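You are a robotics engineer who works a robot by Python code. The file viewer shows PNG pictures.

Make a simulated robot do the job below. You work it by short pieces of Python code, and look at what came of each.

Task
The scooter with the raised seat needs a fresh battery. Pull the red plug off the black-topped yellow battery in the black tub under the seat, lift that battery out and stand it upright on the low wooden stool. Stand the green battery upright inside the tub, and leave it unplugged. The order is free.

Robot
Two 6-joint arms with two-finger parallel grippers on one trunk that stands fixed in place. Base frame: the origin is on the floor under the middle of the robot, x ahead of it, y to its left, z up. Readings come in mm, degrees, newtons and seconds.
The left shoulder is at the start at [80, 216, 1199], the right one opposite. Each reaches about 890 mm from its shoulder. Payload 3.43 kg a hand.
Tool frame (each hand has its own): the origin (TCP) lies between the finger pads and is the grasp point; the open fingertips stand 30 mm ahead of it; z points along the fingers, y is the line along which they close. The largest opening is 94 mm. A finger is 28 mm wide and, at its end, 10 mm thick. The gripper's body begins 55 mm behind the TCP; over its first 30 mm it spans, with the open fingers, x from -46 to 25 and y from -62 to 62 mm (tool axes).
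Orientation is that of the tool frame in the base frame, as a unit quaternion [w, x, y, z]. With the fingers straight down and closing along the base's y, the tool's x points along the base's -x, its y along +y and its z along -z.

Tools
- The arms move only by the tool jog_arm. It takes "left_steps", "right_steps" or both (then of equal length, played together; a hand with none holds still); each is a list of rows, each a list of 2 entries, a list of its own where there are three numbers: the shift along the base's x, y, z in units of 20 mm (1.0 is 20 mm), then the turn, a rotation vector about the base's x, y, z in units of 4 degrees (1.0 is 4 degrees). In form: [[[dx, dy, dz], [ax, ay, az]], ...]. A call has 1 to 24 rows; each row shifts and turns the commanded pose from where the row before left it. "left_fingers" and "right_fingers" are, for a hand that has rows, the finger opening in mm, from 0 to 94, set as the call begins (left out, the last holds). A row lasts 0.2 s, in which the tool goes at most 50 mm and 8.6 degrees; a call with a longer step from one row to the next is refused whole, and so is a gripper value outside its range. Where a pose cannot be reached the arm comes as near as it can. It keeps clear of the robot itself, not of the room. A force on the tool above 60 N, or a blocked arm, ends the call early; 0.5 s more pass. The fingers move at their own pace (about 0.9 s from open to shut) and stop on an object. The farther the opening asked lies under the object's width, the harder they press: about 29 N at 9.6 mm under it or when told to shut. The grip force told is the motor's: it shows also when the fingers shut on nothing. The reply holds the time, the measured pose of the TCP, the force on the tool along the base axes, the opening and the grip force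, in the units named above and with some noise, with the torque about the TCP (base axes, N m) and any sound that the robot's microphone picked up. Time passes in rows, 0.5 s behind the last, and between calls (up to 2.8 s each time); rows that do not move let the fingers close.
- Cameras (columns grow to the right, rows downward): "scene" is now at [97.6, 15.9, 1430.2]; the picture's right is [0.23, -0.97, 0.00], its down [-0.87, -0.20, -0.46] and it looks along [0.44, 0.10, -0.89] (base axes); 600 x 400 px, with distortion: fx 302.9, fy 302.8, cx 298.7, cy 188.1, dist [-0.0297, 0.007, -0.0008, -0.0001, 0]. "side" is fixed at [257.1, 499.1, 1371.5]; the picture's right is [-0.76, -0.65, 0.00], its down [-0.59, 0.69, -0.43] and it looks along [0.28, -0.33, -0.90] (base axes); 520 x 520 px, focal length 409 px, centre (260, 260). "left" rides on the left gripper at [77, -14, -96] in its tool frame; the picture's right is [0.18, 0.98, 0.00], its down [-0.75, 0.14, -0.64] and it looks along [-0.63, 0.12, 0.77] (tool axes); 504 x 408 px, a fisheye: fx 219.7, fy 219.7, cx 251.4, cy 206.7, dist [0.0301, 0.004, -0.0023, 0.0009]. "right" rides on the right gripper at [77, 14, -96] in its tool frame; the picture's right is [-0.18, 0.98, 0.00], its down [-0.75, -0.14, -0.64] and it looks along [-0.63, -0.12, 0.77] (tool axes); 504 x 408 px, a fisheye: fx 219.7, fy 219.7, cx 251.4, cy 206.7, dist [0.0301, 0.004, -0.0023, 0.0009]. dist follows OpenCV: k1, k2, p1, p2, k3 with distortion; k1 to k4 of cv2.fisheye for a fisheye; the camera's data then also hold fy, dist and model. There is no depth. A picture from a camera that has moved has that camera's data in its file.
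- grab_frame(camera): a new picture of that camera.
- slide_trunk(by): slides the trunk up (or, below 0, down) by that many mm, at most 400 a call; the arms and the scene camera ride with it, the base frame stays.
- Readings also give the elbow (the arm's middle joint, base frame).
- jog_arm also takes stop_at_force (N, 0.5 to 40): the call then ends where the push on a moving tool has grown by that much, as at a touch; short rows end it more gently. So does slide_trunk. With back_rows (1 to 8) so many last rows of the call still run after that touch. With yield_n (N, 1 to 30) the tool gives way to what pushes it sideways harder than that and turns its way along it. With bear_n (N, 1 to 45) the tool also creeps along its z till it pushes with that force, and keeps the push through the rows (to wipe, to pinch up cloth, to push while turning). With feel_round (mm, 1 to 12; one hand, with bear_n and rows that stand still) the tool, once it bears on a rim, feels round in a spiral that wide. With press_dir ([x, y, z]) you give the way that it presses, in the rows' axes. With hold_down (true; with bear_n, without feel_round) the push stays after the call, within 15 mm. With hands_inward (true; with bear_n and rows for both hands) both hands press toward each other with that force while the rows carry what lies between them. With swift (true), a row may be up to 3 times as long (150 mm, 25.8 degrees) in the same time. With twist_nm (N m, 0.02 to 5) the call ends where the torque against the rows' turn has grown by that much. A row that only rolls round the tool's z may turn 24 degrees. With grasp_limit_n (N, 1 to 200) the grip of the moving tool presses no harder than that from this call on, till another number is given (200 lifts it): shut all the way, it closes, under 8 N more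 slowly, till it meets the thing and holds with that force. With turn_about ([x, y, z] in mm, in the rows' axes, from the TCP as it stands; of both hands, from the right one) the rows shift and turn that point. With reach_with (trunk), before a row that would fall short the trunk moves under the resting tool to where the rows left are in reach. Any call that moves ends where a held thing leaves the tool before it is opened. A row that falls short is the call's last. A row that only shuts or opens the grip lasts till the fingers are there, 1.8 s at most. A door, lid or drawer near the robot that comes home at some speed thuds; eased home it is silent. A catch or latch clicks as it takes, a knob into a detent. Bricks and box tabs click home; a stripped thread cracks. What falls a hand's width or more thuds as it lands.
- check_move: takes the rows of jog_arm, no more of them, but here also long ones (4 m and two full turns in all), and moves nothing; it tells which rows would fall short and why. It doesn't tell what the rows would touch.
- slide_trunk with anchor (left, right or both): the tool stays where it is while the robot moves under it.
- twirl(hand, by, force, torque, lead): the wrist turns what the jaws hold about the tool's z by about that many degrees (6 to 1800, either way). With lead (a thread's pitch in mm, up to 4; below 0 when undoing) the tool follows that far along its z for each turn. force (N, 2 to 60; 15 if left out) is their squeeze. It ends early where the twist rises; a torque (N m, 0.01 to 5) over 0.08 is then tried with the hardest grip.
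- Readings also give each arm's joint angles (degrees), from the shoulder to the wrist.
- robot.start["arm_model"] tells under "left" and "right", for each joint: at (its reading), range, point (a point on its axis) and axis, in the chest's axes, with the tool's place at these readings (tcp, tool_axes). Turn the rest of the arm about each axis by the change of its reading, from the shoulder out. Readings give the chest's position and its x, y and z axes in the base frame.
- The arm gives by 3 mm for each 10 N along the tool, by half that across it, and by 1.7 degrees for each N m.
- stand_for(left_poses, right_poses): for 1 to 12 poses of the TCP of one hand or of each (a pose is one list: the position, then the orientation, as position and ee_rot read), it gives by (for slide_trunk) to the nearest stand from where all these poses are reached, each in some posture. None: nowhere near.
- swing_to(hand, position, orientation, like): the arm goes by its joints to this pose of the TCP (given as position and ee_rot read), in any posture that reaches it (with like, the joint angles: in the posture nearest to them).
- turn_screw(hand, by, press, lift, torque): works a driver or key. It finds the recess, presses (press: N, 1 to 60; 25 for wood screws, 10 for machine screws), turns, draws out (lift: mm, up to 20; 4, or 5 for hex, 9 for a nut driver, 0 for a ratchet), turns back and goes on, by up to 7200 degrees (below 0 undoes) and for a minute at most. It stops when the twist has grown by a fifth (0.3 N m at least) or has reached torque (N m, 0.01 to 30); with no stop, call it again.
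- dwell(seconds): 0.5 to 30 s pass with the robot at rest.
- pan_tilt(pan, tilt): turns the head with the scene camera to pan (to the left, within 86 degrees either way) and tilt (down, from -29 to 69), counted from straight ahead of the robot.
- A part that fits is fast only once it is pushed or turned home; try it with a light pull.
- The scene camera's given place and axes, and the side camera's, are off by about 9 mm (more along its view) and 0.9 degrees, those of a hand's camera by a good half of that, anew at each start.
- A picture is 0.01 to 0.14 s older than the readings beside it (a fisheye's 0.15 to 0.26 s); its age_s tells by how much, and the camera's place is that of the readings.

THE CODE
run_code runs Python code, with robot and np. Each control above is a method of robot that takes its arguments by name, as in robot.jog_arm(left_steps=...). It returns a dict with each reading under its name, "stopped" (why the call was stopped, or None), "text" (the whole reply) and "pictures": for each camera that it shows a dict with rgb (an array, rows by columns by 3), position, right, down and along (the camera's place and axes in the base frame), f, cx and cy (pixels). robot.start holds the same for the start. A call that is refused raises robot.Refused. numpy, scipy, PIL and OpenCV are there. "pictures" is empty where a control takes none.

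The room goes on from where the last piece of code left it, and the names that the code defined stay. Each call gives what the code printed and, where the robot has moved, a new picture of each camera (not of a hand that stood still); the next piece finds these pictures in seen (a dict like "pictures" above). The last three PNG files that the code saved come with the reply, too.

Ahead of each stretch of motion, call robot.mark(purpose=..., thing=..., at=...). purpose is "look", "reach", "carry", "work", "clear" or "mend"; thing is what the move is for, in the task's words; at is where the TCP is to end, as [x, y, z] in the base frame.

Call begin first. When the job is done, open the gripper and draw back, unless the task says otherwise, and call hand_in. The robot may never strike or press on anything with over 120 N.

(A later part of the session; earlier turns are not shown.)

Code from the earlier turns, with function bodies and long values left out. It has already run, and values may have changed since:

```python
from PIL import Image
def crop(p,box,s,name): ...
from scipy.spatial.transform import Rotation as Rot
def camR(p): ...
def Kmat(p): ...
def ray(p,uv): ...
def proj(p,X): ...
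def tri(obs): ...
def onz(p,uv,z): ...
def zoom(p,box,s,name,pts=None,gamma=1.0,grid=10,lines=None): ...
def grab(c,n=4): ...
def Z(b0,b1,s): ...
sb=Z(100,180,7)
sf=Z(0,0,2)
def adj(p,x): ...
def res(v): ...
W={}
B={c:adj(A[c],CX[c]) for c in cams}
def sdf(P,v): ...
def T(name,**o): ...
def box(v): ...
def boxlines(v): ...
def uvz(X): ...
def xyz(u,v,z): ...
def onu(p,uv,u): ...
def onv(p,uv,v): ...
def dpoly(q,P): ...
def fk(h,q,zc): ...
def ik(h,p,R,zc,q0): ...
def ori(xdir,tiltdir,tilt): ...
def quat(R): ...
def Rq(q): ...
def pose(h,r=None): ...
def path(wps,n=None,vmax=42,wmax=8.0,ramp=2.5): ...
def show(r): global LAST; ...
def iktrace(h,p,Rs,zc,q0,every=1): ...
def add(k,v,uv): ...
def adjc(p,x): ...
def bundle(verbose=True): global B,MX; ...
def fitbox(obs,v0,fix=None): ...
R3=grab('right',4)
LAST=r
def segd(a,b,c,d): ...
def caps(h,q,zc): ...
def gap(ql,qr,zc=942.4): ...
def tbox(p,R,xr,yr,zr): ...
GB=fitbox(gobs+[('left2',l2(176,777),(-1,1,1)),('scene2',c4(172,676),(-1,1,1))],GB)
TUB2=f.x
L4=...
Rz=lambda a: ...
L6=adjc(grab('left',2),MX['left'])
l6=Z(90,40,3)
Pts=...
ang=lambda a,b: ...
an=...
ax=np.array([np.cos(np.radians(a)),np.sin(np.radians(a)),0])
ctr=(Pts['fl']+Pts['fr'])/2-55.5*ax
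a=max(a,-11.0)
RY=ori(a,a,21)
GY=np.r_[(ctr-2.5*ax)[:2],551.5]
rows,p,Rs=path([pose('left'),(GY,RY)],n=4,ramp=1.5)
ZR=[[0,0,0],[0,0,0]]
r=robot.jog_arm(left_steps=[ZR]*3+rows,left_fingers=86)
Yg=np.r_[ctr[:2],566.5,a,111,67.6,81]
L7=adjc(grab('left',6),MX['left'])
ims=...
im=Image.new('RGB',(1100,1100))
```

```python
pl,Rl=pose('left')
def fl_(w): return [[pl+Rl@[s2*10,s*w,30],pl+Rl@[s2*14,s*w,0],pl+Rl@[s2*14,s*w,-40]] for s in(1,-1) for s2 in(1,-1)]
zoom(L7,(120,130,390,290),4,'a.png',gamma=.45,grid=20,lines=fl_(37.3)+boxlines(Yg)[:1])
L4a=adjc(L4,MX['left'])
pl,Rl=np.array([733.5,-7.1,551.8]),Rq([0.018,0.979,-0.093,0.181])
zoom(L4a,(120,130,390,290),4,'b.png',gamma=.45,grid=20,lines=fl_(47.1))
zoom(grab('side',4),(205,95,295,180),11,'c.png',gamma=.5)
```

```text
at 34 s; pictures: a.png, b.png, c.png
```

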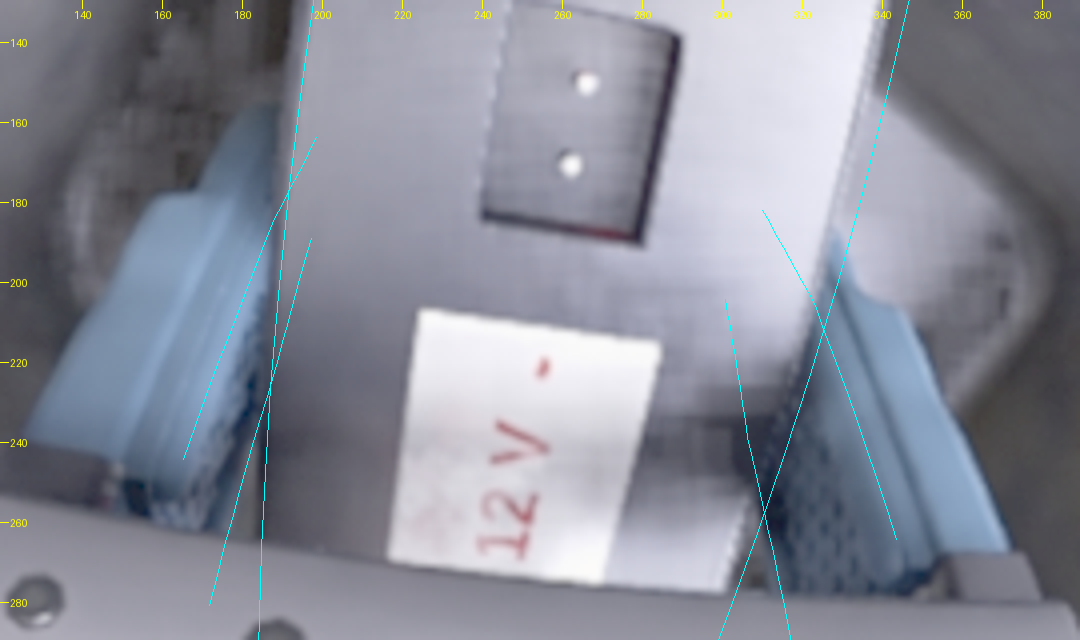

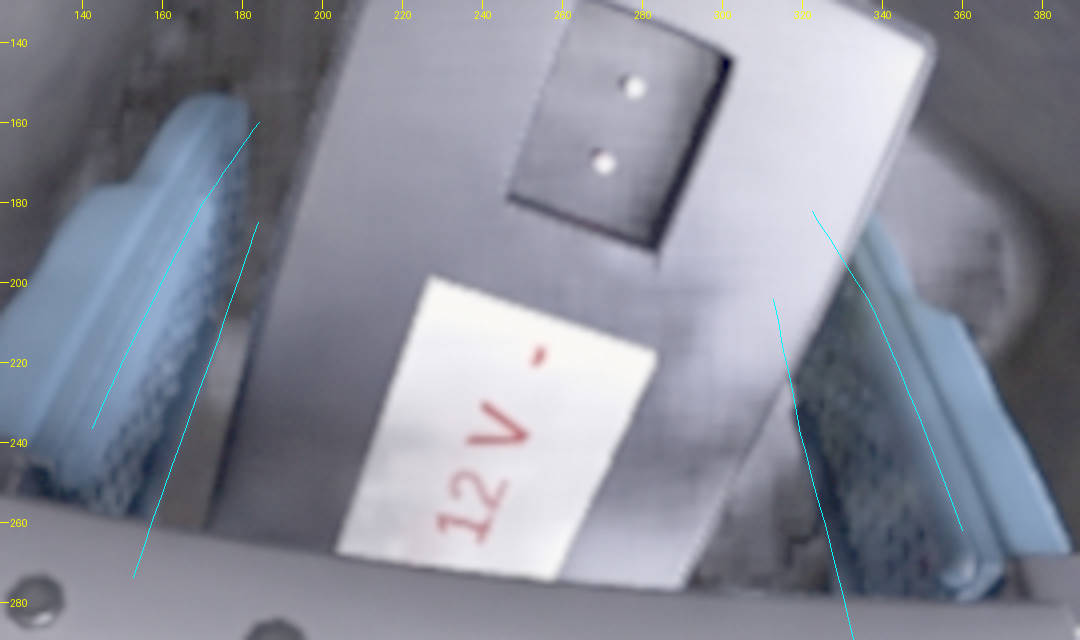

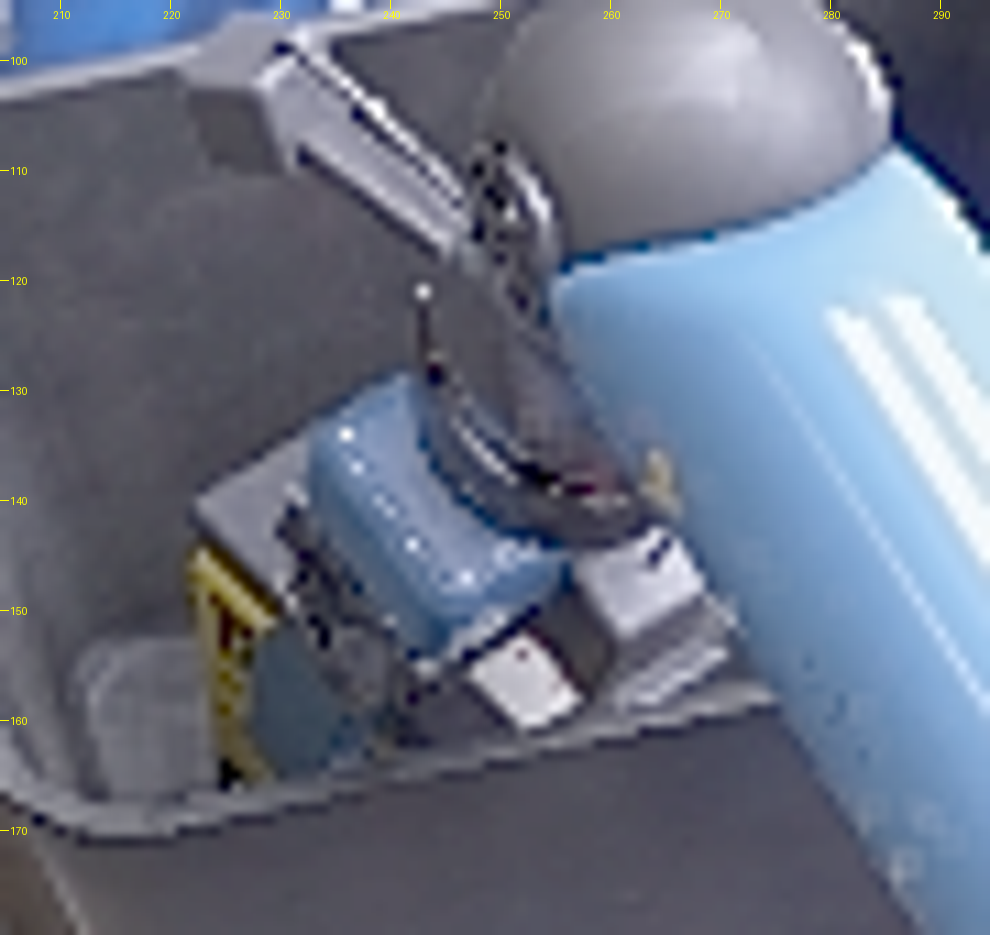

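```python
def lean(R,d,deg):
    t=np.radians(d);return Rot.from_rotvec(np.array([np.sin(t),-np.cos(t),0])*np.radians(deg)).as_matrix()@R
p0,R0=pose('left');aY=-10.3
Ry=lambda a:Rz(a-aY)@R0
ST=np.array([402,536.3,0.]);aS=93.6
print('hang below TCP',550.2-(566.5-81))
wy=[(p0+[0,0,20],R0),(p0+[-1,1,105],R0),(np.array([720,6,730.]),lean(Ry(-7),-15,1)),(np.array([655,112,724.]),lean(Ry(10),-10,6)),(np.array([590,250,600.]),lean(Ry(38),5,3)),(np.array([480,440,400.]),Ry(74)),(ST+[0,0,262],Ry(aS))]
rowsY,pY,RsY=path(wy,vmax=42,wmax=6,ramp=3.5);print(len(rowsY))
ql=iktrace('left',pY,RsY,942.4,LAST['left_joint angles'],2)
print(ik('left',ST+[0,0,217],Ry(aS),942.4,ql[-1]))
robot.mark(purpose='carry',thing='black-topped yellow battery',at=[402,536,218])
show(robot.jog_arm(left_steps=[[[0,0,d/20],[0,0,0]] for d in (3,5,6,6)]))
L8=grab('left',3)
im=Image.fromarray(np.hstack([L7['rgb'][60:300,130:380],L8['rgb'][60:300,130:380]])).resize((1000,480));im.save('a.png')
```

```text
hang below TCP 64.70000000000005
29
0 [731.  -6. 570.] [ 18.   1. 570.] [ -20.   49.    0.   53.   -4.  -82. -170.] 0.0 elbow [360. 114. 733.]
2 [731.  -6. 599.] [ 18.   1. 599.] [ -20.   50.    0.   56.   -4.  -86. -170.] 0.0 elbow [363. 113. 738.]
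4 [729.  -4. 667.] [ 19.   3. 667.] [ -20.   53.    0.   63.   -4.  -95. -171.] 0.0 elbow [373. 110. 755.]
6 [718.   8. 730.] [ 23.  19. 730.] [ -19.   55.    0.   71.   -5. -104. -168.] 0.0 elbow [379. 110. 764.]
8 [678.  71. 727.] [ 54.  86. 727.] [ -16.   45.    0.   90.   -8. -111. -164.] 0.0 elbow [353. 137. 714.]
10 [643. 135. 717.] [ 89. 151. 717.] [ -11.   38.    0.  102.  -10. -116. -160.] 0.0 elbow [328. 165. 681.]
12 [619. 188. 671.] [120. 200. 671.] [  -7.   31.    0.  106.  -12. -114. -155.] 0.0 elbow [297. 188. 651.]
14 [596. 238. 613.] [149. 246. 613.] [  -3.   24.    0.  106.  -14. -110. -148.] 0.0 elbow [260. 207. 626.]
16 [571. 287. 564.] [177. 295. 564.] [   3.   18.    0.  105.  -15. -105. -143.] 0.0 elbow [227. 222. 609.]
18 [544. 336. 515.] [203. 344. 515.] [   8.   13.    0.  103.  -15.  -99. -139.] 0.0 elbow [198. 233. 598.]
20 [516. 383. 466.] [228. 393. 466.] [  14.   10.    0.   98.  -15.  -93. -134.] 0.0 elbow [177. 241. 592.]
22 [488. 428. 414.] [250. 441. 414.] [  20.    9.    0.   91.  -16.  -86. -129.] 0.0 elbow [166. 248. 590.]
24 [458. 469. 362.] [269. 488. 362.] [  27.    9.    0.   81.  -17.  -78. -125.] 0.0 elbow [162. 257. 590.]
26 [427. 508. 307.] [284. 535. 307.] [  33.   11.    0.   69.  -18.  -68. -120.] 0.0 elbow [167. 272. 593.]
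28 [406. 532. 269.] [292. 566. 269.] [  37.   14.    0.   57.  -20.  -61. -115.] 0.0 elbow [178. 289. 600.]
29 [402. 536. 262.] [294. 572. 262.] [  37.   15.    0.   55.  -20.  -59. -114.] 0.0 elbow [181. 293. 601.]
(array([  37.25797677,   22.45352791,    0.        ,   32.43537153,  -24.20086305,  -45.92784898, -107.65554071]), np.float64(3.6750414472024097e-13))
time_s: 35.9
left_position: [730.8, -6.6, 569.2]
left_ee_rot: [0.015, 0.98, -0.086, 0.177]
left_force: [-0.6, 0.7, -14.8]
left_torque: [-0.03, 0.0, 0.0]
left_opening: 74.6
left_grasp_force: 29.1
left_joint angles: [-19.9, 48.7, 0.0, 53.6, -3.6, -82.0, -170.1]
left_elbow: [359.2, 112.6, 730.3]
right_position: [335.3, -91.3, 478.4]
right_ee_rot: [-0.089, 0.858, -0.495, 0.104]
right_force: [-0.4, -0.5, -0.1]
right_torque: [0.0, 0.02, 0.0]
right_opening: 59.7
right_grasp_force: 0.1
right_joint angles: [-29.9, -18.1, 0.0, 130.8, -5.3, -97.7, -91.5]
right_elbow: [13.8, -253.1, 585.0]
left joints allow a turn about the tool's z of: [0.0, -340.0]
trunk travel left (down, up): [-273.0, 567.0]
chest position: [1.3, -0.8, 942.3]
chest axes: [[1.0, 0.0, -0.0023], [0.0, 1.0, 0.0001], [0.0023, -0.0001, 1.0]]
head pan, tilt: [13.2, 62.8]
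at 36 s; pictures: scene, left, side, a.png
```

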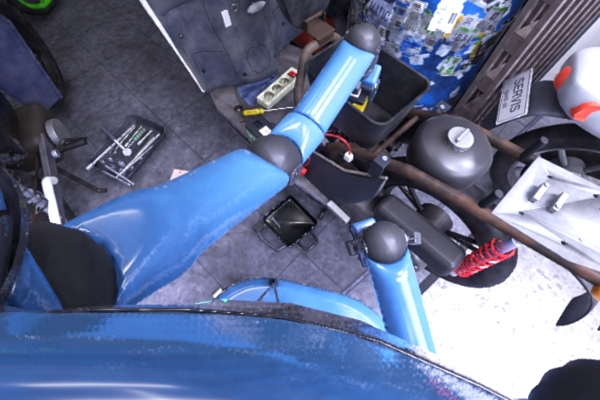

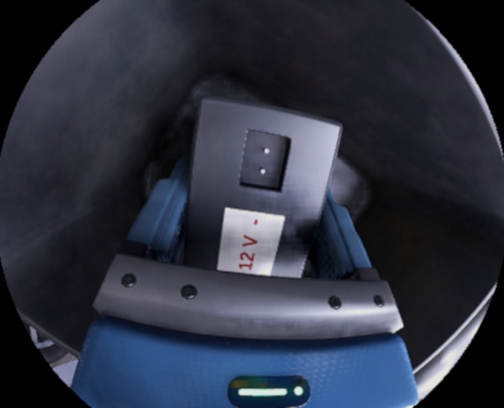

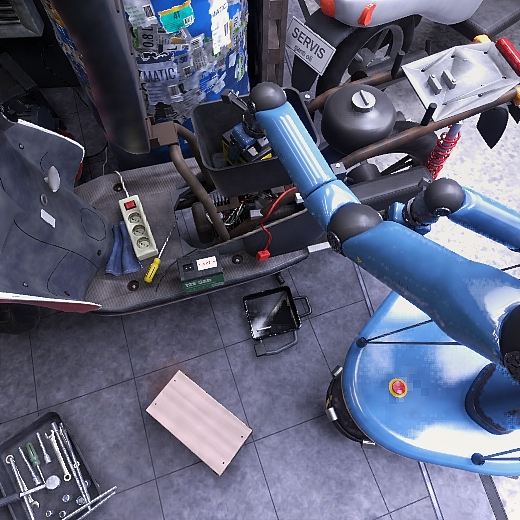

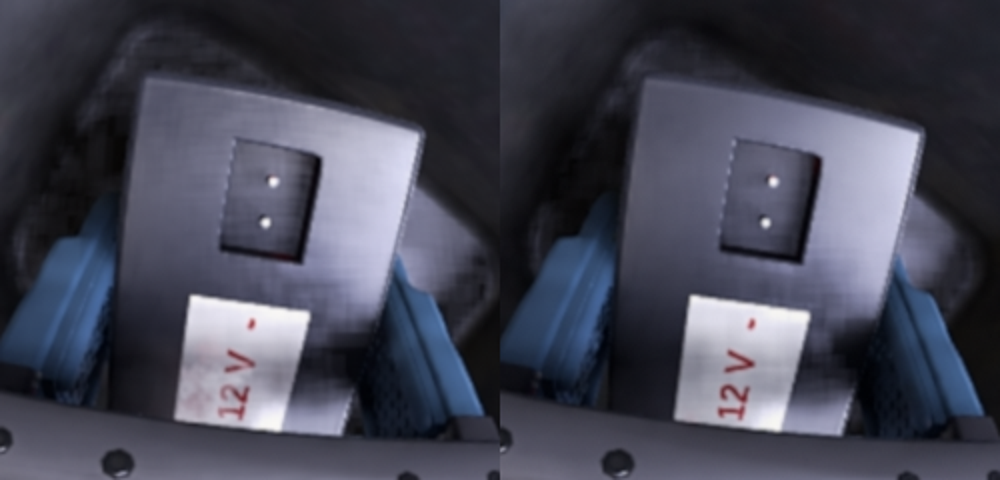

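```python
p1,R1_=pose('left')
wy=[(p1,R1_),(p0+[-1,1,110],R0),(np.array([720,6,734.]),lean(Ry(-7),-15,1.5)),(np.array([658,110,730.]),lean(Ry(8),-10,8)),(np.array([590,250,600.]),lean(Ry(38),5,3)),(np.array([480,440,400.]),Ry(74)),(ST+[0,0,258],Ry(aS))]
rowsY,pY,RsY=path(wy,n=32,vmax=42,wmax=6,ramp=3)
# two calls: the lift, then the carry
ra_,pa,Ra=path(wy[:3],vmax=34,ramp=2);rb_,pb,Rb=path(wy[2:],n=24,vmax=42,wmax=6,ramp=3.5)
print(len(ra_),max(np.linalg.norm(r[0])*20 for r in rb_),max(np.linalg.norm(r[1])*4 for r in rb_))
qa=iktrace('left',pa,Ra,942.4,LAST['left_joint angles'],3);qb=iktrace('left',pb,Rb,942.4,qa[-1],2)
BC=[R0.T@(box(Yg)(i,j,1)+[0,0,0]-p0) for i in(1,-1) for j in(1,-1)]
print([min((p+R@c)[2] for c in BC).round() for p,R in zip(pb,Rb)][:12],[min(uvz(p+R@c)[1] for c in BC).round() for p,R in zip(pb,Rb)][:12])
print(robot.check_move(left_steps=ra_+[[list(np.sum([r[0] for r in rb_[:6]],0)),list(np.degrees(Rot.from_matrix(Rb[6]@Rb[0].T).as_rotvec())/4)]]+rb_[6:16])['text'])
```

```text
6 40.67671902574461 5.5279460520116706
0 [731.  -7. 569.] [ 18.   0. 569.] [ -20.   49.    0.   52.   -4.  -81. -170.] 0.0 elbow [361. 114. 734.]
3 [730.  -5. 652.] [ 18.   2. 652.] [ -20.   52.    0.   61.   -3.  -93. -171.] 0.0 elbow [371. 111. 751.]
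6 [720.   6. 734.] [ 22.  16. 734.] [ -20.   55.    0.   70.   -5. -104. -169.] 0.0 elbow [381. 109. 768.]
0 [720.   6. 734.] [ 22.  16. 734.] [ -20.   55.    0.   70.   -5. -104. -169.] 0.0 elbow [381. 109. 768.]
2 [703.  33. 734.] [ 36.  46. 734.] [ -18.   51.    0.   80.   -6. -108. -168.] 0.0 elbow [369. 121. 742.]
4 [667.  94. 731.] [ 67. 108. 731.] [ -14.   42.    0.   96.   -8. -112. -164.] 0.0 elbow [343. 149. 700.]
6 [638. 150. 713.] [ 98. 164. 713.] [ -10.   36.    0.  104.  -11. -115. -160.] 0.0 elbow [321. 172. 673.]
8 [614. 200. 659.] [128. 211. 659.] [  -6.   29.    0.  107.  -13. -113. -154.] 0.0 elbow [287. 193. 644.]
10 [591. 249. 601.] [156. 257. 601.] [  -2.   22.    0.  106.  -14. -109. -147.] 0.0 elbow [252. 211. 622.]
12 [563. 300. 551.] [184. 308. 551.] [   4.   17.    0.  105.  -15. -104. -142.] 0.0 elbow [218. 225. 606.]
14 [535. 351. 500.] [211. 359. 500.] [  10.   12.    0.  102.  -15.  -98. -137.] 0.0 elbow [191. 235. 596.]
16 [506. 401. 447.] [237. 411. 447.] [  17.    9.    0.   96.  -16.  -91. -132.] 0.0 elbow [172. 243. 591.]
18 [476. 446. 392.] [258. 461. 392.] [  23.    9.    0.   87.  -16.  -83. -127.] 0.0 elbow [164. 251. 590.]
20 [444. 488. 335.] [276. 510. 335.] [  29.    9.    0.   76.  -17.  -73. -122.] 0.0 elbow [163. 263. 591.]
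22 [415. 522. 281.] [289. 553. 281.] [  35.   13.    0.   61.  -19.  -63. -117.] 0.0 elbow [174. 282. 597.]
24 [402. 536. 258.] [294. 572. 258.] [  37.   15.    0.   53.  -20.  -58. -114.] 0.0 elbow [183. 294. 602.]
[np.float64(668.0), np.float64(667.0), np.float64(666.0), np.float64(663.0), np.float64(660.0), np.float64(655.0), np.float64(641.0), np.float64(618.0), np.float64(589.0), np.float64(560.0), np.float64(533.0), np.float64(509.0)] [np.float64(-51.0), np.float64(-42.0), np.float64(-24.0), np.float64(4.0), np.float64(36.0), np.float64(66.0), np.float64(95.0), np.float64(122.0), np.float64(148.0), np.float64(175.0), np.float64(204.0), np.float64(233.0)]
every row is in reach
at 36 s; pictures: scene, side
```

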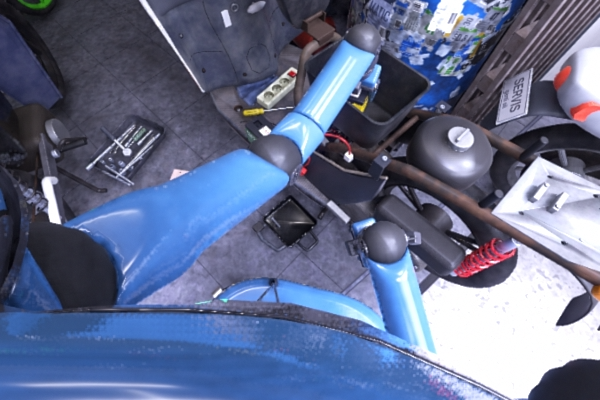

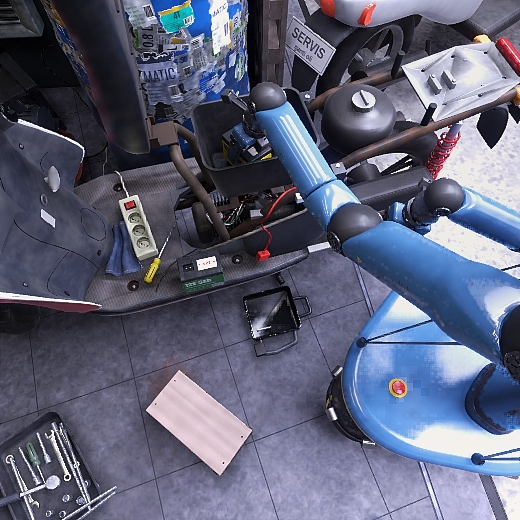

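```python
def rimclear(P,Rs,BC):
    out=[]
    for p,R in zip(P,Rs):
        c=[p+R@b for b in (BC[0],BC[1],BC[3],BC[2],BC[0])];pts=np.concatenate([np.linspace(c[i],c[i+1],12) for i in range(4)])
        out.append(round(min(np.hypot(max(abs(sdf(x,TUB2))-4,0),max(x[2]-638,0)) for x in pts)))
    return out
wy=[(p1,R1_),(p0+[-1,1,110],R0),(np.array([720,6,736.]),lean(Ry(-7),-15,1.5)),(np.array([660,105,736.]),lean(Ry(6),-12,8)),(np.array([622,185,712.]),lean(Ry(20),-5,11)),(np.array([585,262,605.]),lean(Ry(40),5,4)),(np.array([480,440,400.]),Ry(74)),(ST+[0,0,258],Ry(aS))]
ra_,pa,Ra=path(wy[:3],vmax=34,ramp=2);rb_,pb,Rb=path(wy[2:],n=24,vmax=42,wmax=6,ramp=3.5)
print(max(np.linalg.norm(r[0])*20 for r in rb_),max(np.linalg.norm(r[1])*4 for r in rb_))
qb=iktrace('left',pb,Rb,942.4,qa[-1],30);print([round(q[5]) for q in qb])
print(rimclear(pa,Ra,BC),rimclear(pb,Rb,BC))
r=robot.jog_arm(left_steps=ra_);LAST=r;print(r['left_position'],r['left_force'],r['left_opening'],r['stopped'])
c=robot.check_move(left_steps=rb_)['text'];print(c)
if c.startswith('every') and r['stopped'] is None and min(rimclear(pb,Rb,BC))>=15:
    show(robot.jog_arm(left_steps=rb_))
```

```text
40.50647504441049 5.689886348720308
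0 [720.   6. 736.] [ 22.  16. 736.] [ -20.   56.    0.   71.   -5. -104. -169.] 0.0 elbow [381. 109. 769.]
24 [402. 536. 258.] [294. 572. 258.] [  37.   15.    0.   53.  -20.  -58. -114.] 0.0 elbow [183. 294. 602.]
[-104, -106, -108, -110, -113, -114, -114, -114, -114, -112, -110, -108, -105, -102, -98, -95, -91, -88, -84, -79, -74, -68, -63, -60, -58]
[33, 33, 33, 32, 31, 27, 30, 37] [37, 33, 30, 29, 31, 34, 32, 48, 74, 100, 125, 149, 173, 196, 221, 246, 272, 298, 324, 349, 374, 399, 420, 433, 440]
[718.6, 5.4, 737.6] [0.1, 0.3, -15.3] 74.6 None
every row is in reach
time_s: 43.6
left_position: [399.2, 537.9, 259.9]
left_ee_rot: [-0.133, 0.669, 0.721, 0.122]
left_force: [0.8, 0.3, -15.8]
left_torque: [-0.01, 0.0, -0.03]
left_opening: 74.6
left_grasp_force: 29.4
left_joint angles: [37.3, 14.4, 0.0, 54.7, -20.5, -59.1, -114.0]
left_elbow: [181.5, 292.7, 600.1]
right_position: [333.7, -90.6, 476.9]
right_ee_rot: [-0.088, 0.858, -0.495, 0.104]
right_force: [-0.6, -0.1, -0.5]
right_torque: [0.04, 0.02, -0.03]
right_opening: 59.7
right_grasp_force: 0.2
right_joint angles: [-29.9, -18.1, 0.0, 130.8, -5.3, -97.7, -91.5]
right_elbow: [13.8, -253.1, 585.0]
left joints allow a turn about the tool's z of: [50.0, -280.0]
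trunk travel left (down, up): [-273.0, 567.0]
chest position: [1.7, 0.8, 942.6]
chest axes: [[1.0, 0.0, -0.0014], [0.0, 1.0, -0.0016], [0.0014, 0.0016, 1.0]]
head pan, tilt: [13.2, 62.8]
at 44 s; pictures: scene, left, side
```

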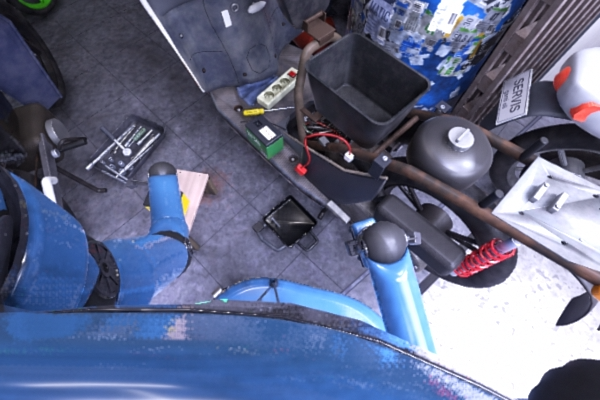

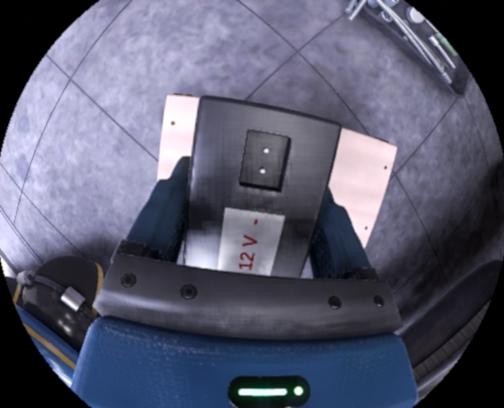

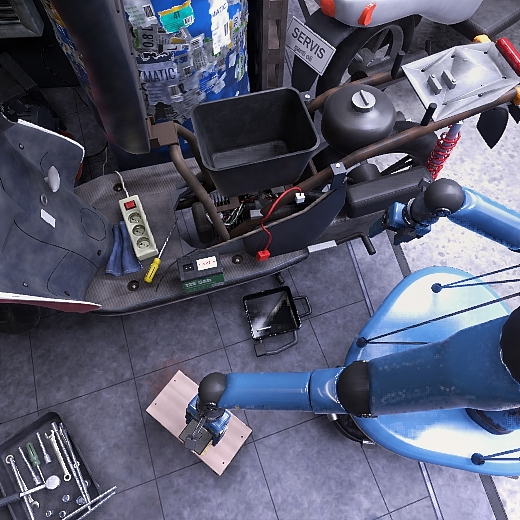

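```python
L9=grab('left',3);q=adjc(L9,MX['left'])
for k,uv in dict(s3=(167,94),s4=(397,147),n3=(173,123),n4=(386,167),n1=(366,228)).items(): print(k,W[k].round(),onz(q,np.array(uv),153).round(),proj(q,W[k]).round())
p2,R2=pose('left');print([(p2+R2@c).round() for c in BC])
tgt=np.array([403,535.5,224.])
rows,p,Rs=path([(p2,R2),(tgt,Ry(aS))],n=4,ramp=1.5)
dn=[[[0,0,-3/20],[0,0,0]]]*5
print(robot.check_move(left_steps=rows+dn)['text'])
```

```text
s3 [299. 597. 153.] [300. 603. 153.] [[165.  99.]]
s4 [567. 615. 156.] [564. 619. 153.] [[399. 151.]]
n3 [313. 571. 150.] [313. 574. 153.] [[173. 126.]]
n4 [559. 587. 152.] [557. 591. 153.] [[385. 170.]]
n1 [564. 506. 152.] [562. 511. 153.] [[365. 231.]]
[array([362., 592., 195.]), array([429., 597., 195.]), array([369., 482., 195.]), array([437., 486., 195.])]
every row is in reach
at 44 s; pictures: scene, side
```

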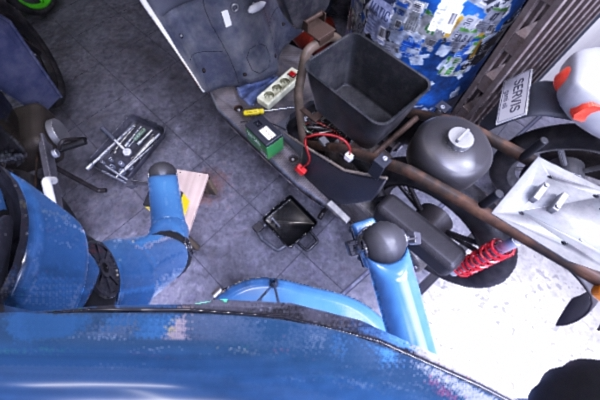

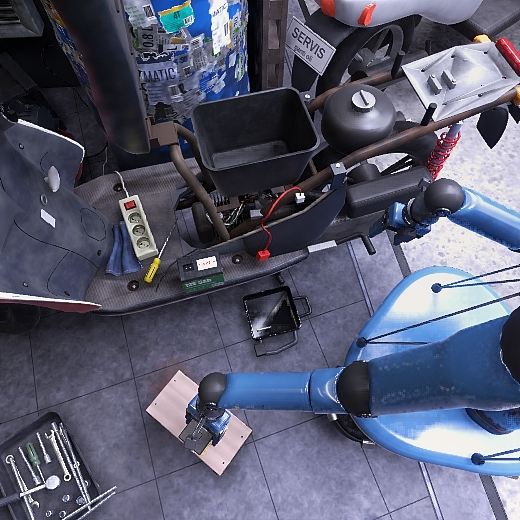

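```python
rows=[[[0.5/20,0,-d/20],[0,0,0]] for d in (5,5,5,5,5)]+[[[0,0,-2/20],[0,0,0]]]*12
show(robot.jog_arm(left_steps=rows,stop_at_force=11))
```

```text
time_s: 47.3
left_position: [404.3, 536.2, 221.8]
left_ee_rot: [-0.133, 0.669, 0.721, 0.121]
left_force: [-0.5, -0.2, -12.8]
left_torque: [0.06, -0.05, -0.04]
left_opening: 74.6
left_grasp_force: 29.2
left_joint angles: [37.0, 21.5, 0.0, 35.0, -23.8, -47.6, -107.8]
left_elbow: [212.4, 315.8, 619.2]
right_position: [333.7, -90.7, 477.0]
right_ee_rot: [-0.088, 0.858, -0.495, 0.104]
right_force: [-0.4, 0.4, 0.1]
right_torque: [0.01, 0.0, 0.03]
right_opening: 59.7
right_grasp_force: 0.1
right_joint angles: [-29.9, -18.2, 0.0, 130.7, -5.3, -97.5, -91.5]
right_elbow: [15.0, -253.3, 587.2]
left joints allow a turn about the tool's z of: [60.0, -280.0]
trunk travel left (down, up): [-276.0, 564.0]
chest position: [1.8, 1.8, 943.7]
chest axes: [[1.0, -0.0001, -0.0013], [0.0001, 1.0, -0.0015], [0.0013, 0.0015, 1.0]]
head pan, tilt: [13.2, 62.8]
stopped in row 16 (left hand): the force on the tool changed by as much as was asked; the commanded pose now lies on the row's line, as far along as the tool got
at 47 s; pictures: scene, left, side
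```

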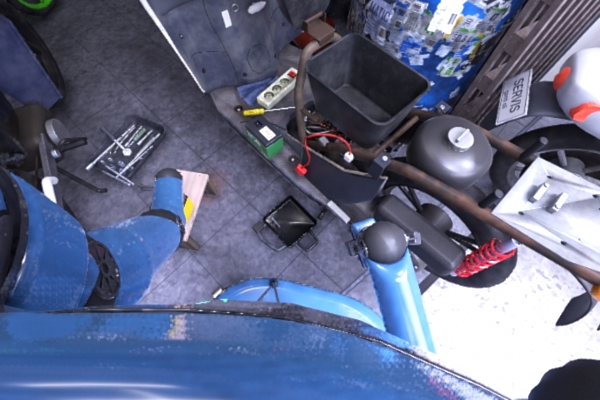

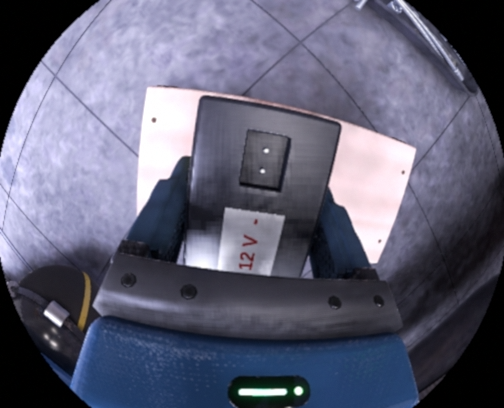

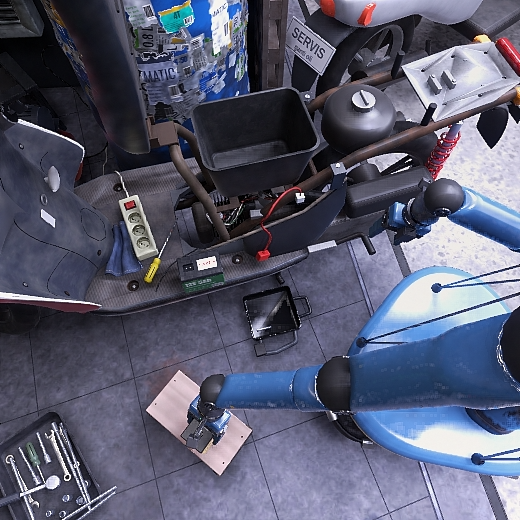

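```python
r=robot.jog_arm(left_steps=[[[0,0,-1/20],[0,0,0]],[[0,0,-0.8/20],[0,0,0]]]);LAST=r;print(r['left_position'],r['left_force'],r['left_torque'],r['stopped'])
if r['left_force'][2]>-9:
    robot.mark(purpose='clear',thing='black-topped yellow battery',at=[404,520,310])
    show(robot.jog_arm(left_steps=[ZR],left_fingers=94))
```

```text
[404.0, 536.7, 221.7] [-1.8, -0.8, -8.8] [-0.04, -0.05, 0.0] None
time_s: 49.8
left_position: [402.8, 536.5, 221.2]
left_ee_rot: [-0.133, 0.668, 0.722, 0.122]
left_force: [1.0, -0.3, 0.1]
left_mean force: [-0.11, 0.09, -2.84]
left_torque: [-0.01, 0.02, -0.01]
left_opening: 93.5
left_grasp_force: 0.0
left_joint angles: [37.1, 22.1, 0.0, 33.5, -24.1, -46.8, -107.5]
left_elbow: [215.4, 318.8, 625.0]
right_position: [333.3, -91.7, 477.6]
right_ee_rot: [-0.089, 0.858, -0.495, 0.105]
right_force: [0.1, 0.7, -0.5]
right_mean force: [-0.06, -0.12, 0.06]
right_torque: [0.0, -0.03, -0.01]
right_opening: 59.7
right_grasp_force: 0.1
right_joint angles: [-29.9, -18.2, 0.0, 130.7, -5.3, -97.5, -91.5]
right_elbow: [12.7, -252.7, 587.7]
left joints allow a turn about the tool's z of: [60.0, -280.0]
trunk travel left (down, up): [-276.0, 564.0]
chest position: [-0.1, 0.3, 943.5]
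chest axes: [[1.0, 0.0, -0.0001], [0.0, 1.0, -0.0001], [0.0001, 0.0001, 1.0]]
head pan, tilt: [13.2, 62.8]
at 50 s; pictures: scene, left, side
```

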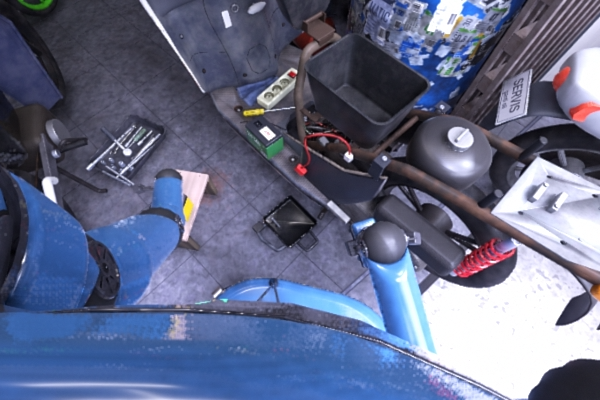

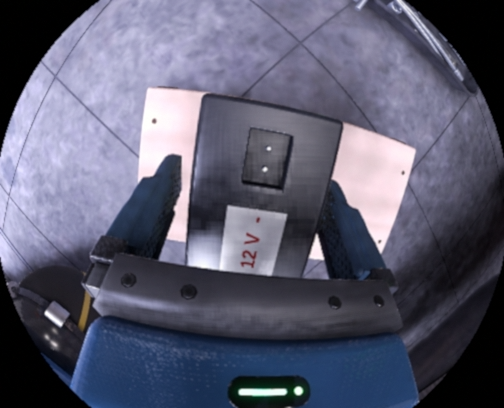

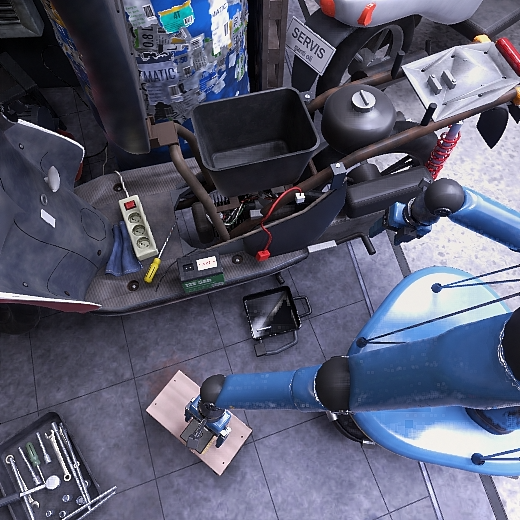

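```python
for p in [(715,495),(880,432),(1085,360)]: print('panel',[uvz(onv(B['side'],sb(*p),v)).round() for v in (130,145)])
print('shield',[uvz(onz(B['side'],sf(200,610),z)).round() for z in (310,400)])
aG=GB[3];axG=np.array([np.cos(np.radians(aG)),np.sin(np.radians(aG)),0]);RG=ori(aG,aG,21)
GG=np.r_[GB[:2],GB[2]-16]-2.5*axG;print(GG,uvz(GG))
p2,R2=pose('left')
wg=[(p2,R2),(p2+[1,-6,88],R2),(np.array([500,425,430.]),ori(76,70,21)),(np.array([625,285,482.]),ori(59,58,21)),(GG+[-4,-5,88],RG)]
rows,p,Rs=path(wg,vmax=40,wmax=6,ramp=2.5)
ql=iktrace('left',p,Rs,943,LAST['left_joint angles'],2);print(ik('left',GG,RG,943,ql[-1]))
c=robot.check_move(left_steps=rows)['text'];print(c)
if c.startswith('every'):
    robot.mark(purpose='reach',thing='green battery',at=list(GG.round()))
    show(robot.jog_arm(left_steps=rows))
    L10=grab('left',4)
    zoom(adjc(L10,MX['left']),(120,40,400,290),4,'a.png',gamma=.6,grid=20,lines=boxlines(GB))
```

```text
panel [array([188., 130., 339.]), array([188., 145., 367.])]
panel [array([118., 130., 356.]), array([120., 145., 384.])]
panel [array([ 33., 130., 373.]), array([ 37., 145., 400.])]
shield [array([491., 200., 310.]), array([465., 240., 400.])]
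[666.28167793 253.70402334 373.20904031] [200.8151793  196.2396118  373.20904031]
0 [403. 536. 221.] [294. 571. 221.] [  37.   22.    0.   34.  -24.  -47. -107.] 0.0 elbow [215. 317. 620.]
2 [403. 535. 262.] [293. 570. 262.] [  37.   15.    0.   54.  -20.  -59. -113.] 0.0 elbow [183. 293. 602.]
4 [407. 525. 329.] [287. 562. 329.] [  36.    9.    0.   75.  -18.  -73. -120.] 0.0 elbow [156. 270. 591.]
6 [443. 486. 384.] [274. 510. 384.] [  29.    8.    0.   87.  -16.  -81. -124.] 0.0 elbow [154. 257. 589.]
8 [493. 433. 425.] [257. 439. 425.] [  21.   10.    0.   91.  -16.  -87. -125.] 0.0 elbow [172. 250. 592.]
10 [538. 382. 454.] [238. 373. 454.] [  13.   14.    0.   91.  -17.  -92. -125.] 0.0 elbow [200. 243. 600.]
12 [587. 326. 476.] [218. 302. 476.] [   5.   20.    0.   86.  -17.  -94. -125.] 0.0 elbow [238. 231. 615.]
14 [637. 273. 479.] [201. 231. 479.] [  -0.   27.    0.   75.  -18.  -91. -124.] 0.0 elbow [279. 214. 638.]
16 [662. 249. 461.] [194. 197. 461.] [  -3.   32.    0.   65.  -18.  -85. -122.] 0.0 elbow [301. 204. 654.]
(array([  -2.33928994,   36.34347219,    0.        ,   40.42771782,  -19.31703245,  -66.46585034, -115.99976849]), np.float64(4.3487828131229237e-13))
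every row is in reach
time_s: 53.3
left_position: [664.7, 247.9, 458.2]
left_ee_rot: [-0.088, 0.87, 0.457, 0.16]
left_force: [0.9, 0.5, -0.3]
left_torque: [0.0, -0.01, 0.0]
left_opening: 93.5
left_grasp_force: 0.1
left_joint angles: [-3.0, 32.3, 0.0, 63.0, -18.1, -84.5, -121.5]
left_elbow: [302.2, 206.9, 662.3]
right_position: [333.3, -91.7, 477.7]
right_ee_rot: [-0.089, 0.858, -0.495, 0.105]
right_force: [-0.6, -0.6, -0.3]
right_torque: [-0.01, 0.01, -0.01]
right_opening: 59.7
right_grasp_force: 0.1
right_joint angles: [-29.9, -18.2, 0.0, 130.7, -5.3, -97.5, -91.5]
right_elbow: [12.6, -255.9, 587.6]
left joints allow a turn about the tool's z of: [50.0, -290.0]
trunk travel left (down, up): [-276.0, 564.0]
chest position: [-0.0, 0.2, 943.5]
chest axes: [[1.0, 0.0, -0.0002], [0.0, 1.0, 0.0], [0.0002, 0.0, 1.0]]
head pan, tilt: [13.2, 62.8]
at 53 s; pictures: scene, left, side, a.png
```

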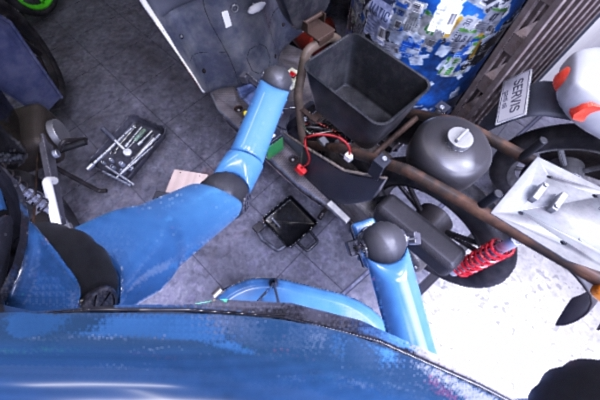

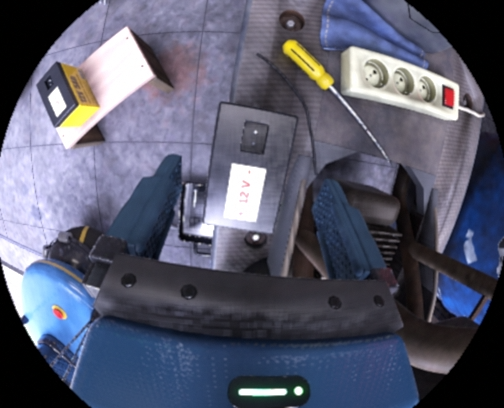

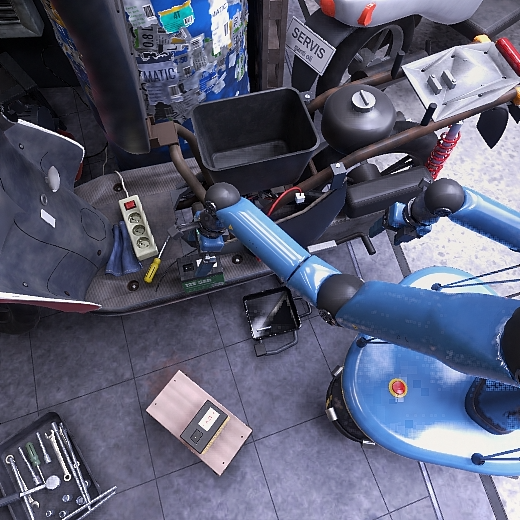

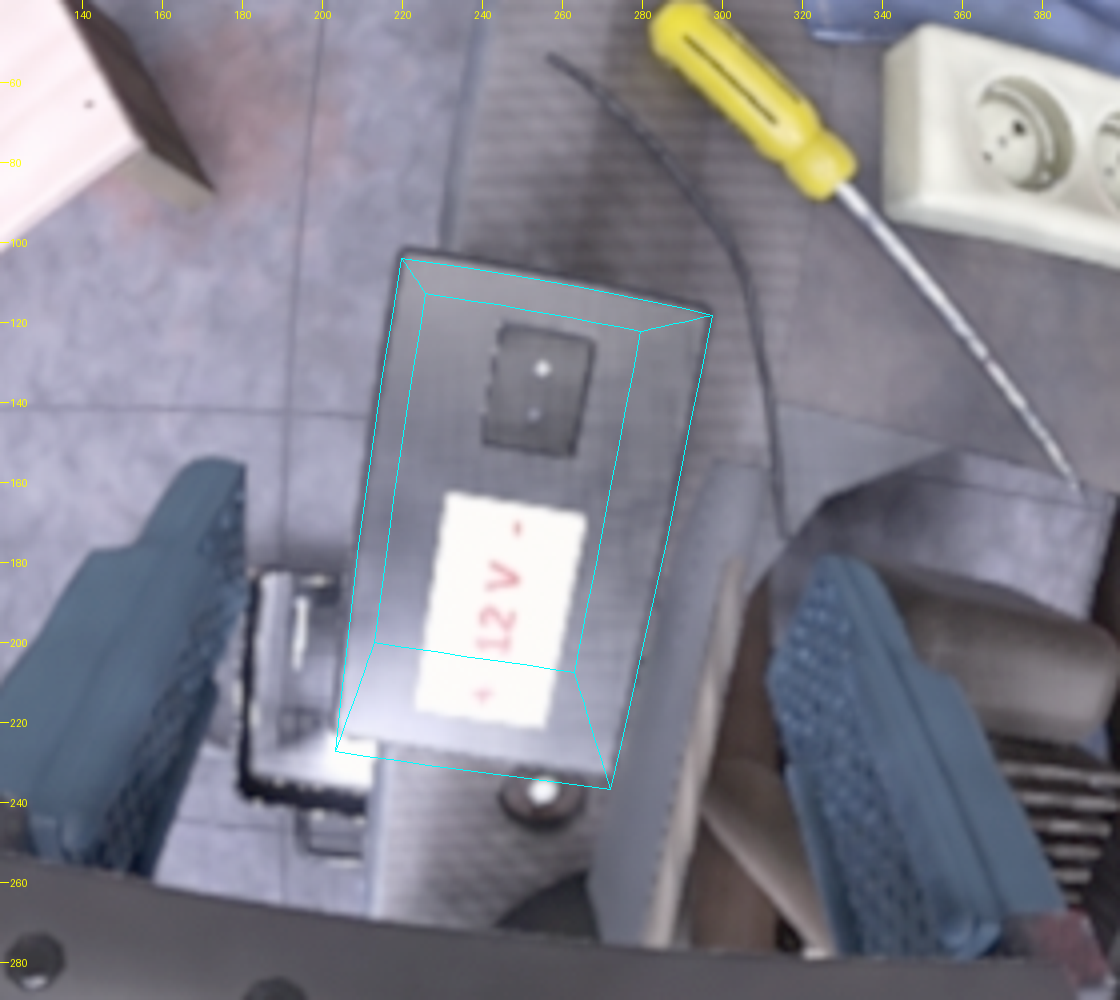

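```python
q=adjc(L10,MX['left']);la_=Z(120,40,4)
edge=[la_(738,560),la_(705,730),la_(660,945)]
for p in [(715,495),(800,464),(880,432)]:
    zs=np.arange(290,420,1.);e=[dpoly(proj(q,onz(B['side'],sb(*p),z))[0],edge) for z in zs];print(uvz(onz(B['side'],sb(*p),zs[np.argmin(e)])).round(),min(e))
c={k:onz(q,la_(*p),389.2) for k,p in dict(fl=(402,246),fr=(714,307),nr=(610,773),nl=(335,733)).items()}
cg=np.mean(list(c.values()),0);a1=np.degrees(np.arctan2(*(c['fl']+c['fr']-c['nl']-c['nr'])[1::-1]))
print(cg,uvz(cg),a1,np.linalg.norm(c['fl']-c['fr']),np.linalg.norm(c['nl']-c['nr']),np.linalg.norm(c['fl']-c['nl']))
```

```text
[188. 128. 334.] 0.018012938725153298
[152. 132. 350.] 0.013808156682028724
[119. 137. 370.] 0.045184051313570665
[669.18371172 258.79651674 389.2       ] [206.66666451 196.57933217 389.2       ] 55.11841626801394 66.08106688759916 65.19475556152614 108.44306895359593
at 53 s; pictures: none, as the robot has not moved
```

```python
aG=55.3;axG=np.array([np.cos(np.radians(aG)),np.sin(np.radians(aG)),0]);RG=ori(aG,aG,21)
GG=np.r_[cg[:2],373.5]-2*axG
rows,p,Rs=path([pose('left'),(GG,RG)],vmax=20,ramp=2.5)
r=robot.jog_arm(left_steps=rows,left_fingers=88);LAST=r;print(r['left_position'],r['left_force'],r['stopped'])
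if r['stopped'] is None and np.linalg.norm(r['left_force'])<4:
    show(robot.jog_arm(left_steps=[ZR],left_fingers=0))
L11=adjc(grab('left',3),MX['left']);PG=pose('left')
Gg=np.r_[cg,aG,109,66,84]
zoom(L11,(90,40,420,300),3,'a.png',gamma=.6,grid=20,lines=boxlines(Gg)[:1])
```

```text
[666.6, 258.5, 374.1] [0.2, 0.3, 1.1] None
time_s: 56.2
left_position: [667.8, 257.9, 372.8]
left_ee_rot: [-0.083, 0.872, 0.454, 0.163]
left_force: [2.8, -0.1, -0.3]
left_mean force: [2.01, -0.31, 0.0]
left_torque: [0.21, 0.06, 0.02]
left_opening: 74.4
left_grasp_force: 29.0
left_joint angles: [-1.8, 36.0, 0.0, 41.1, -19.0, -66.1, -117.1]
left_elbow: [324.4, 208.2, 670.9]
right_position: [333.3, -91.7, 477.7]
right_ee_rot: [-0.089, 0.858, -0.495, 0.105]
right_force: [0.6, -0.1, 0.3]
right_mean force: [0.2, -0.06, 0.16]
right_torque: [-0.03, 0.03, 0.0]
right_opening: 59.7
right_grasp_force: 0.0
right_joint angles: [-29.9, -18.2, 0.0, 130.7, -5.3, -97.5, -91.5]
right_elbow: [12.6, -255.9, 587.6]
left joints allow a turn about the tool's z of: [50.0, -290.0]
trunk travel left (down, up): [-276.0, 564.0]
chest position: [0.1, 0.2, 943.5]
chest axes: [[1.0, 0.0, -0.0003], [0.0, 1.0, 0.0], [0.0003, 0.0, 1.0]]
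head pan, tilt: [13.2, 62.8]
at 56 s; pictures: scene, left, side, a.png
```

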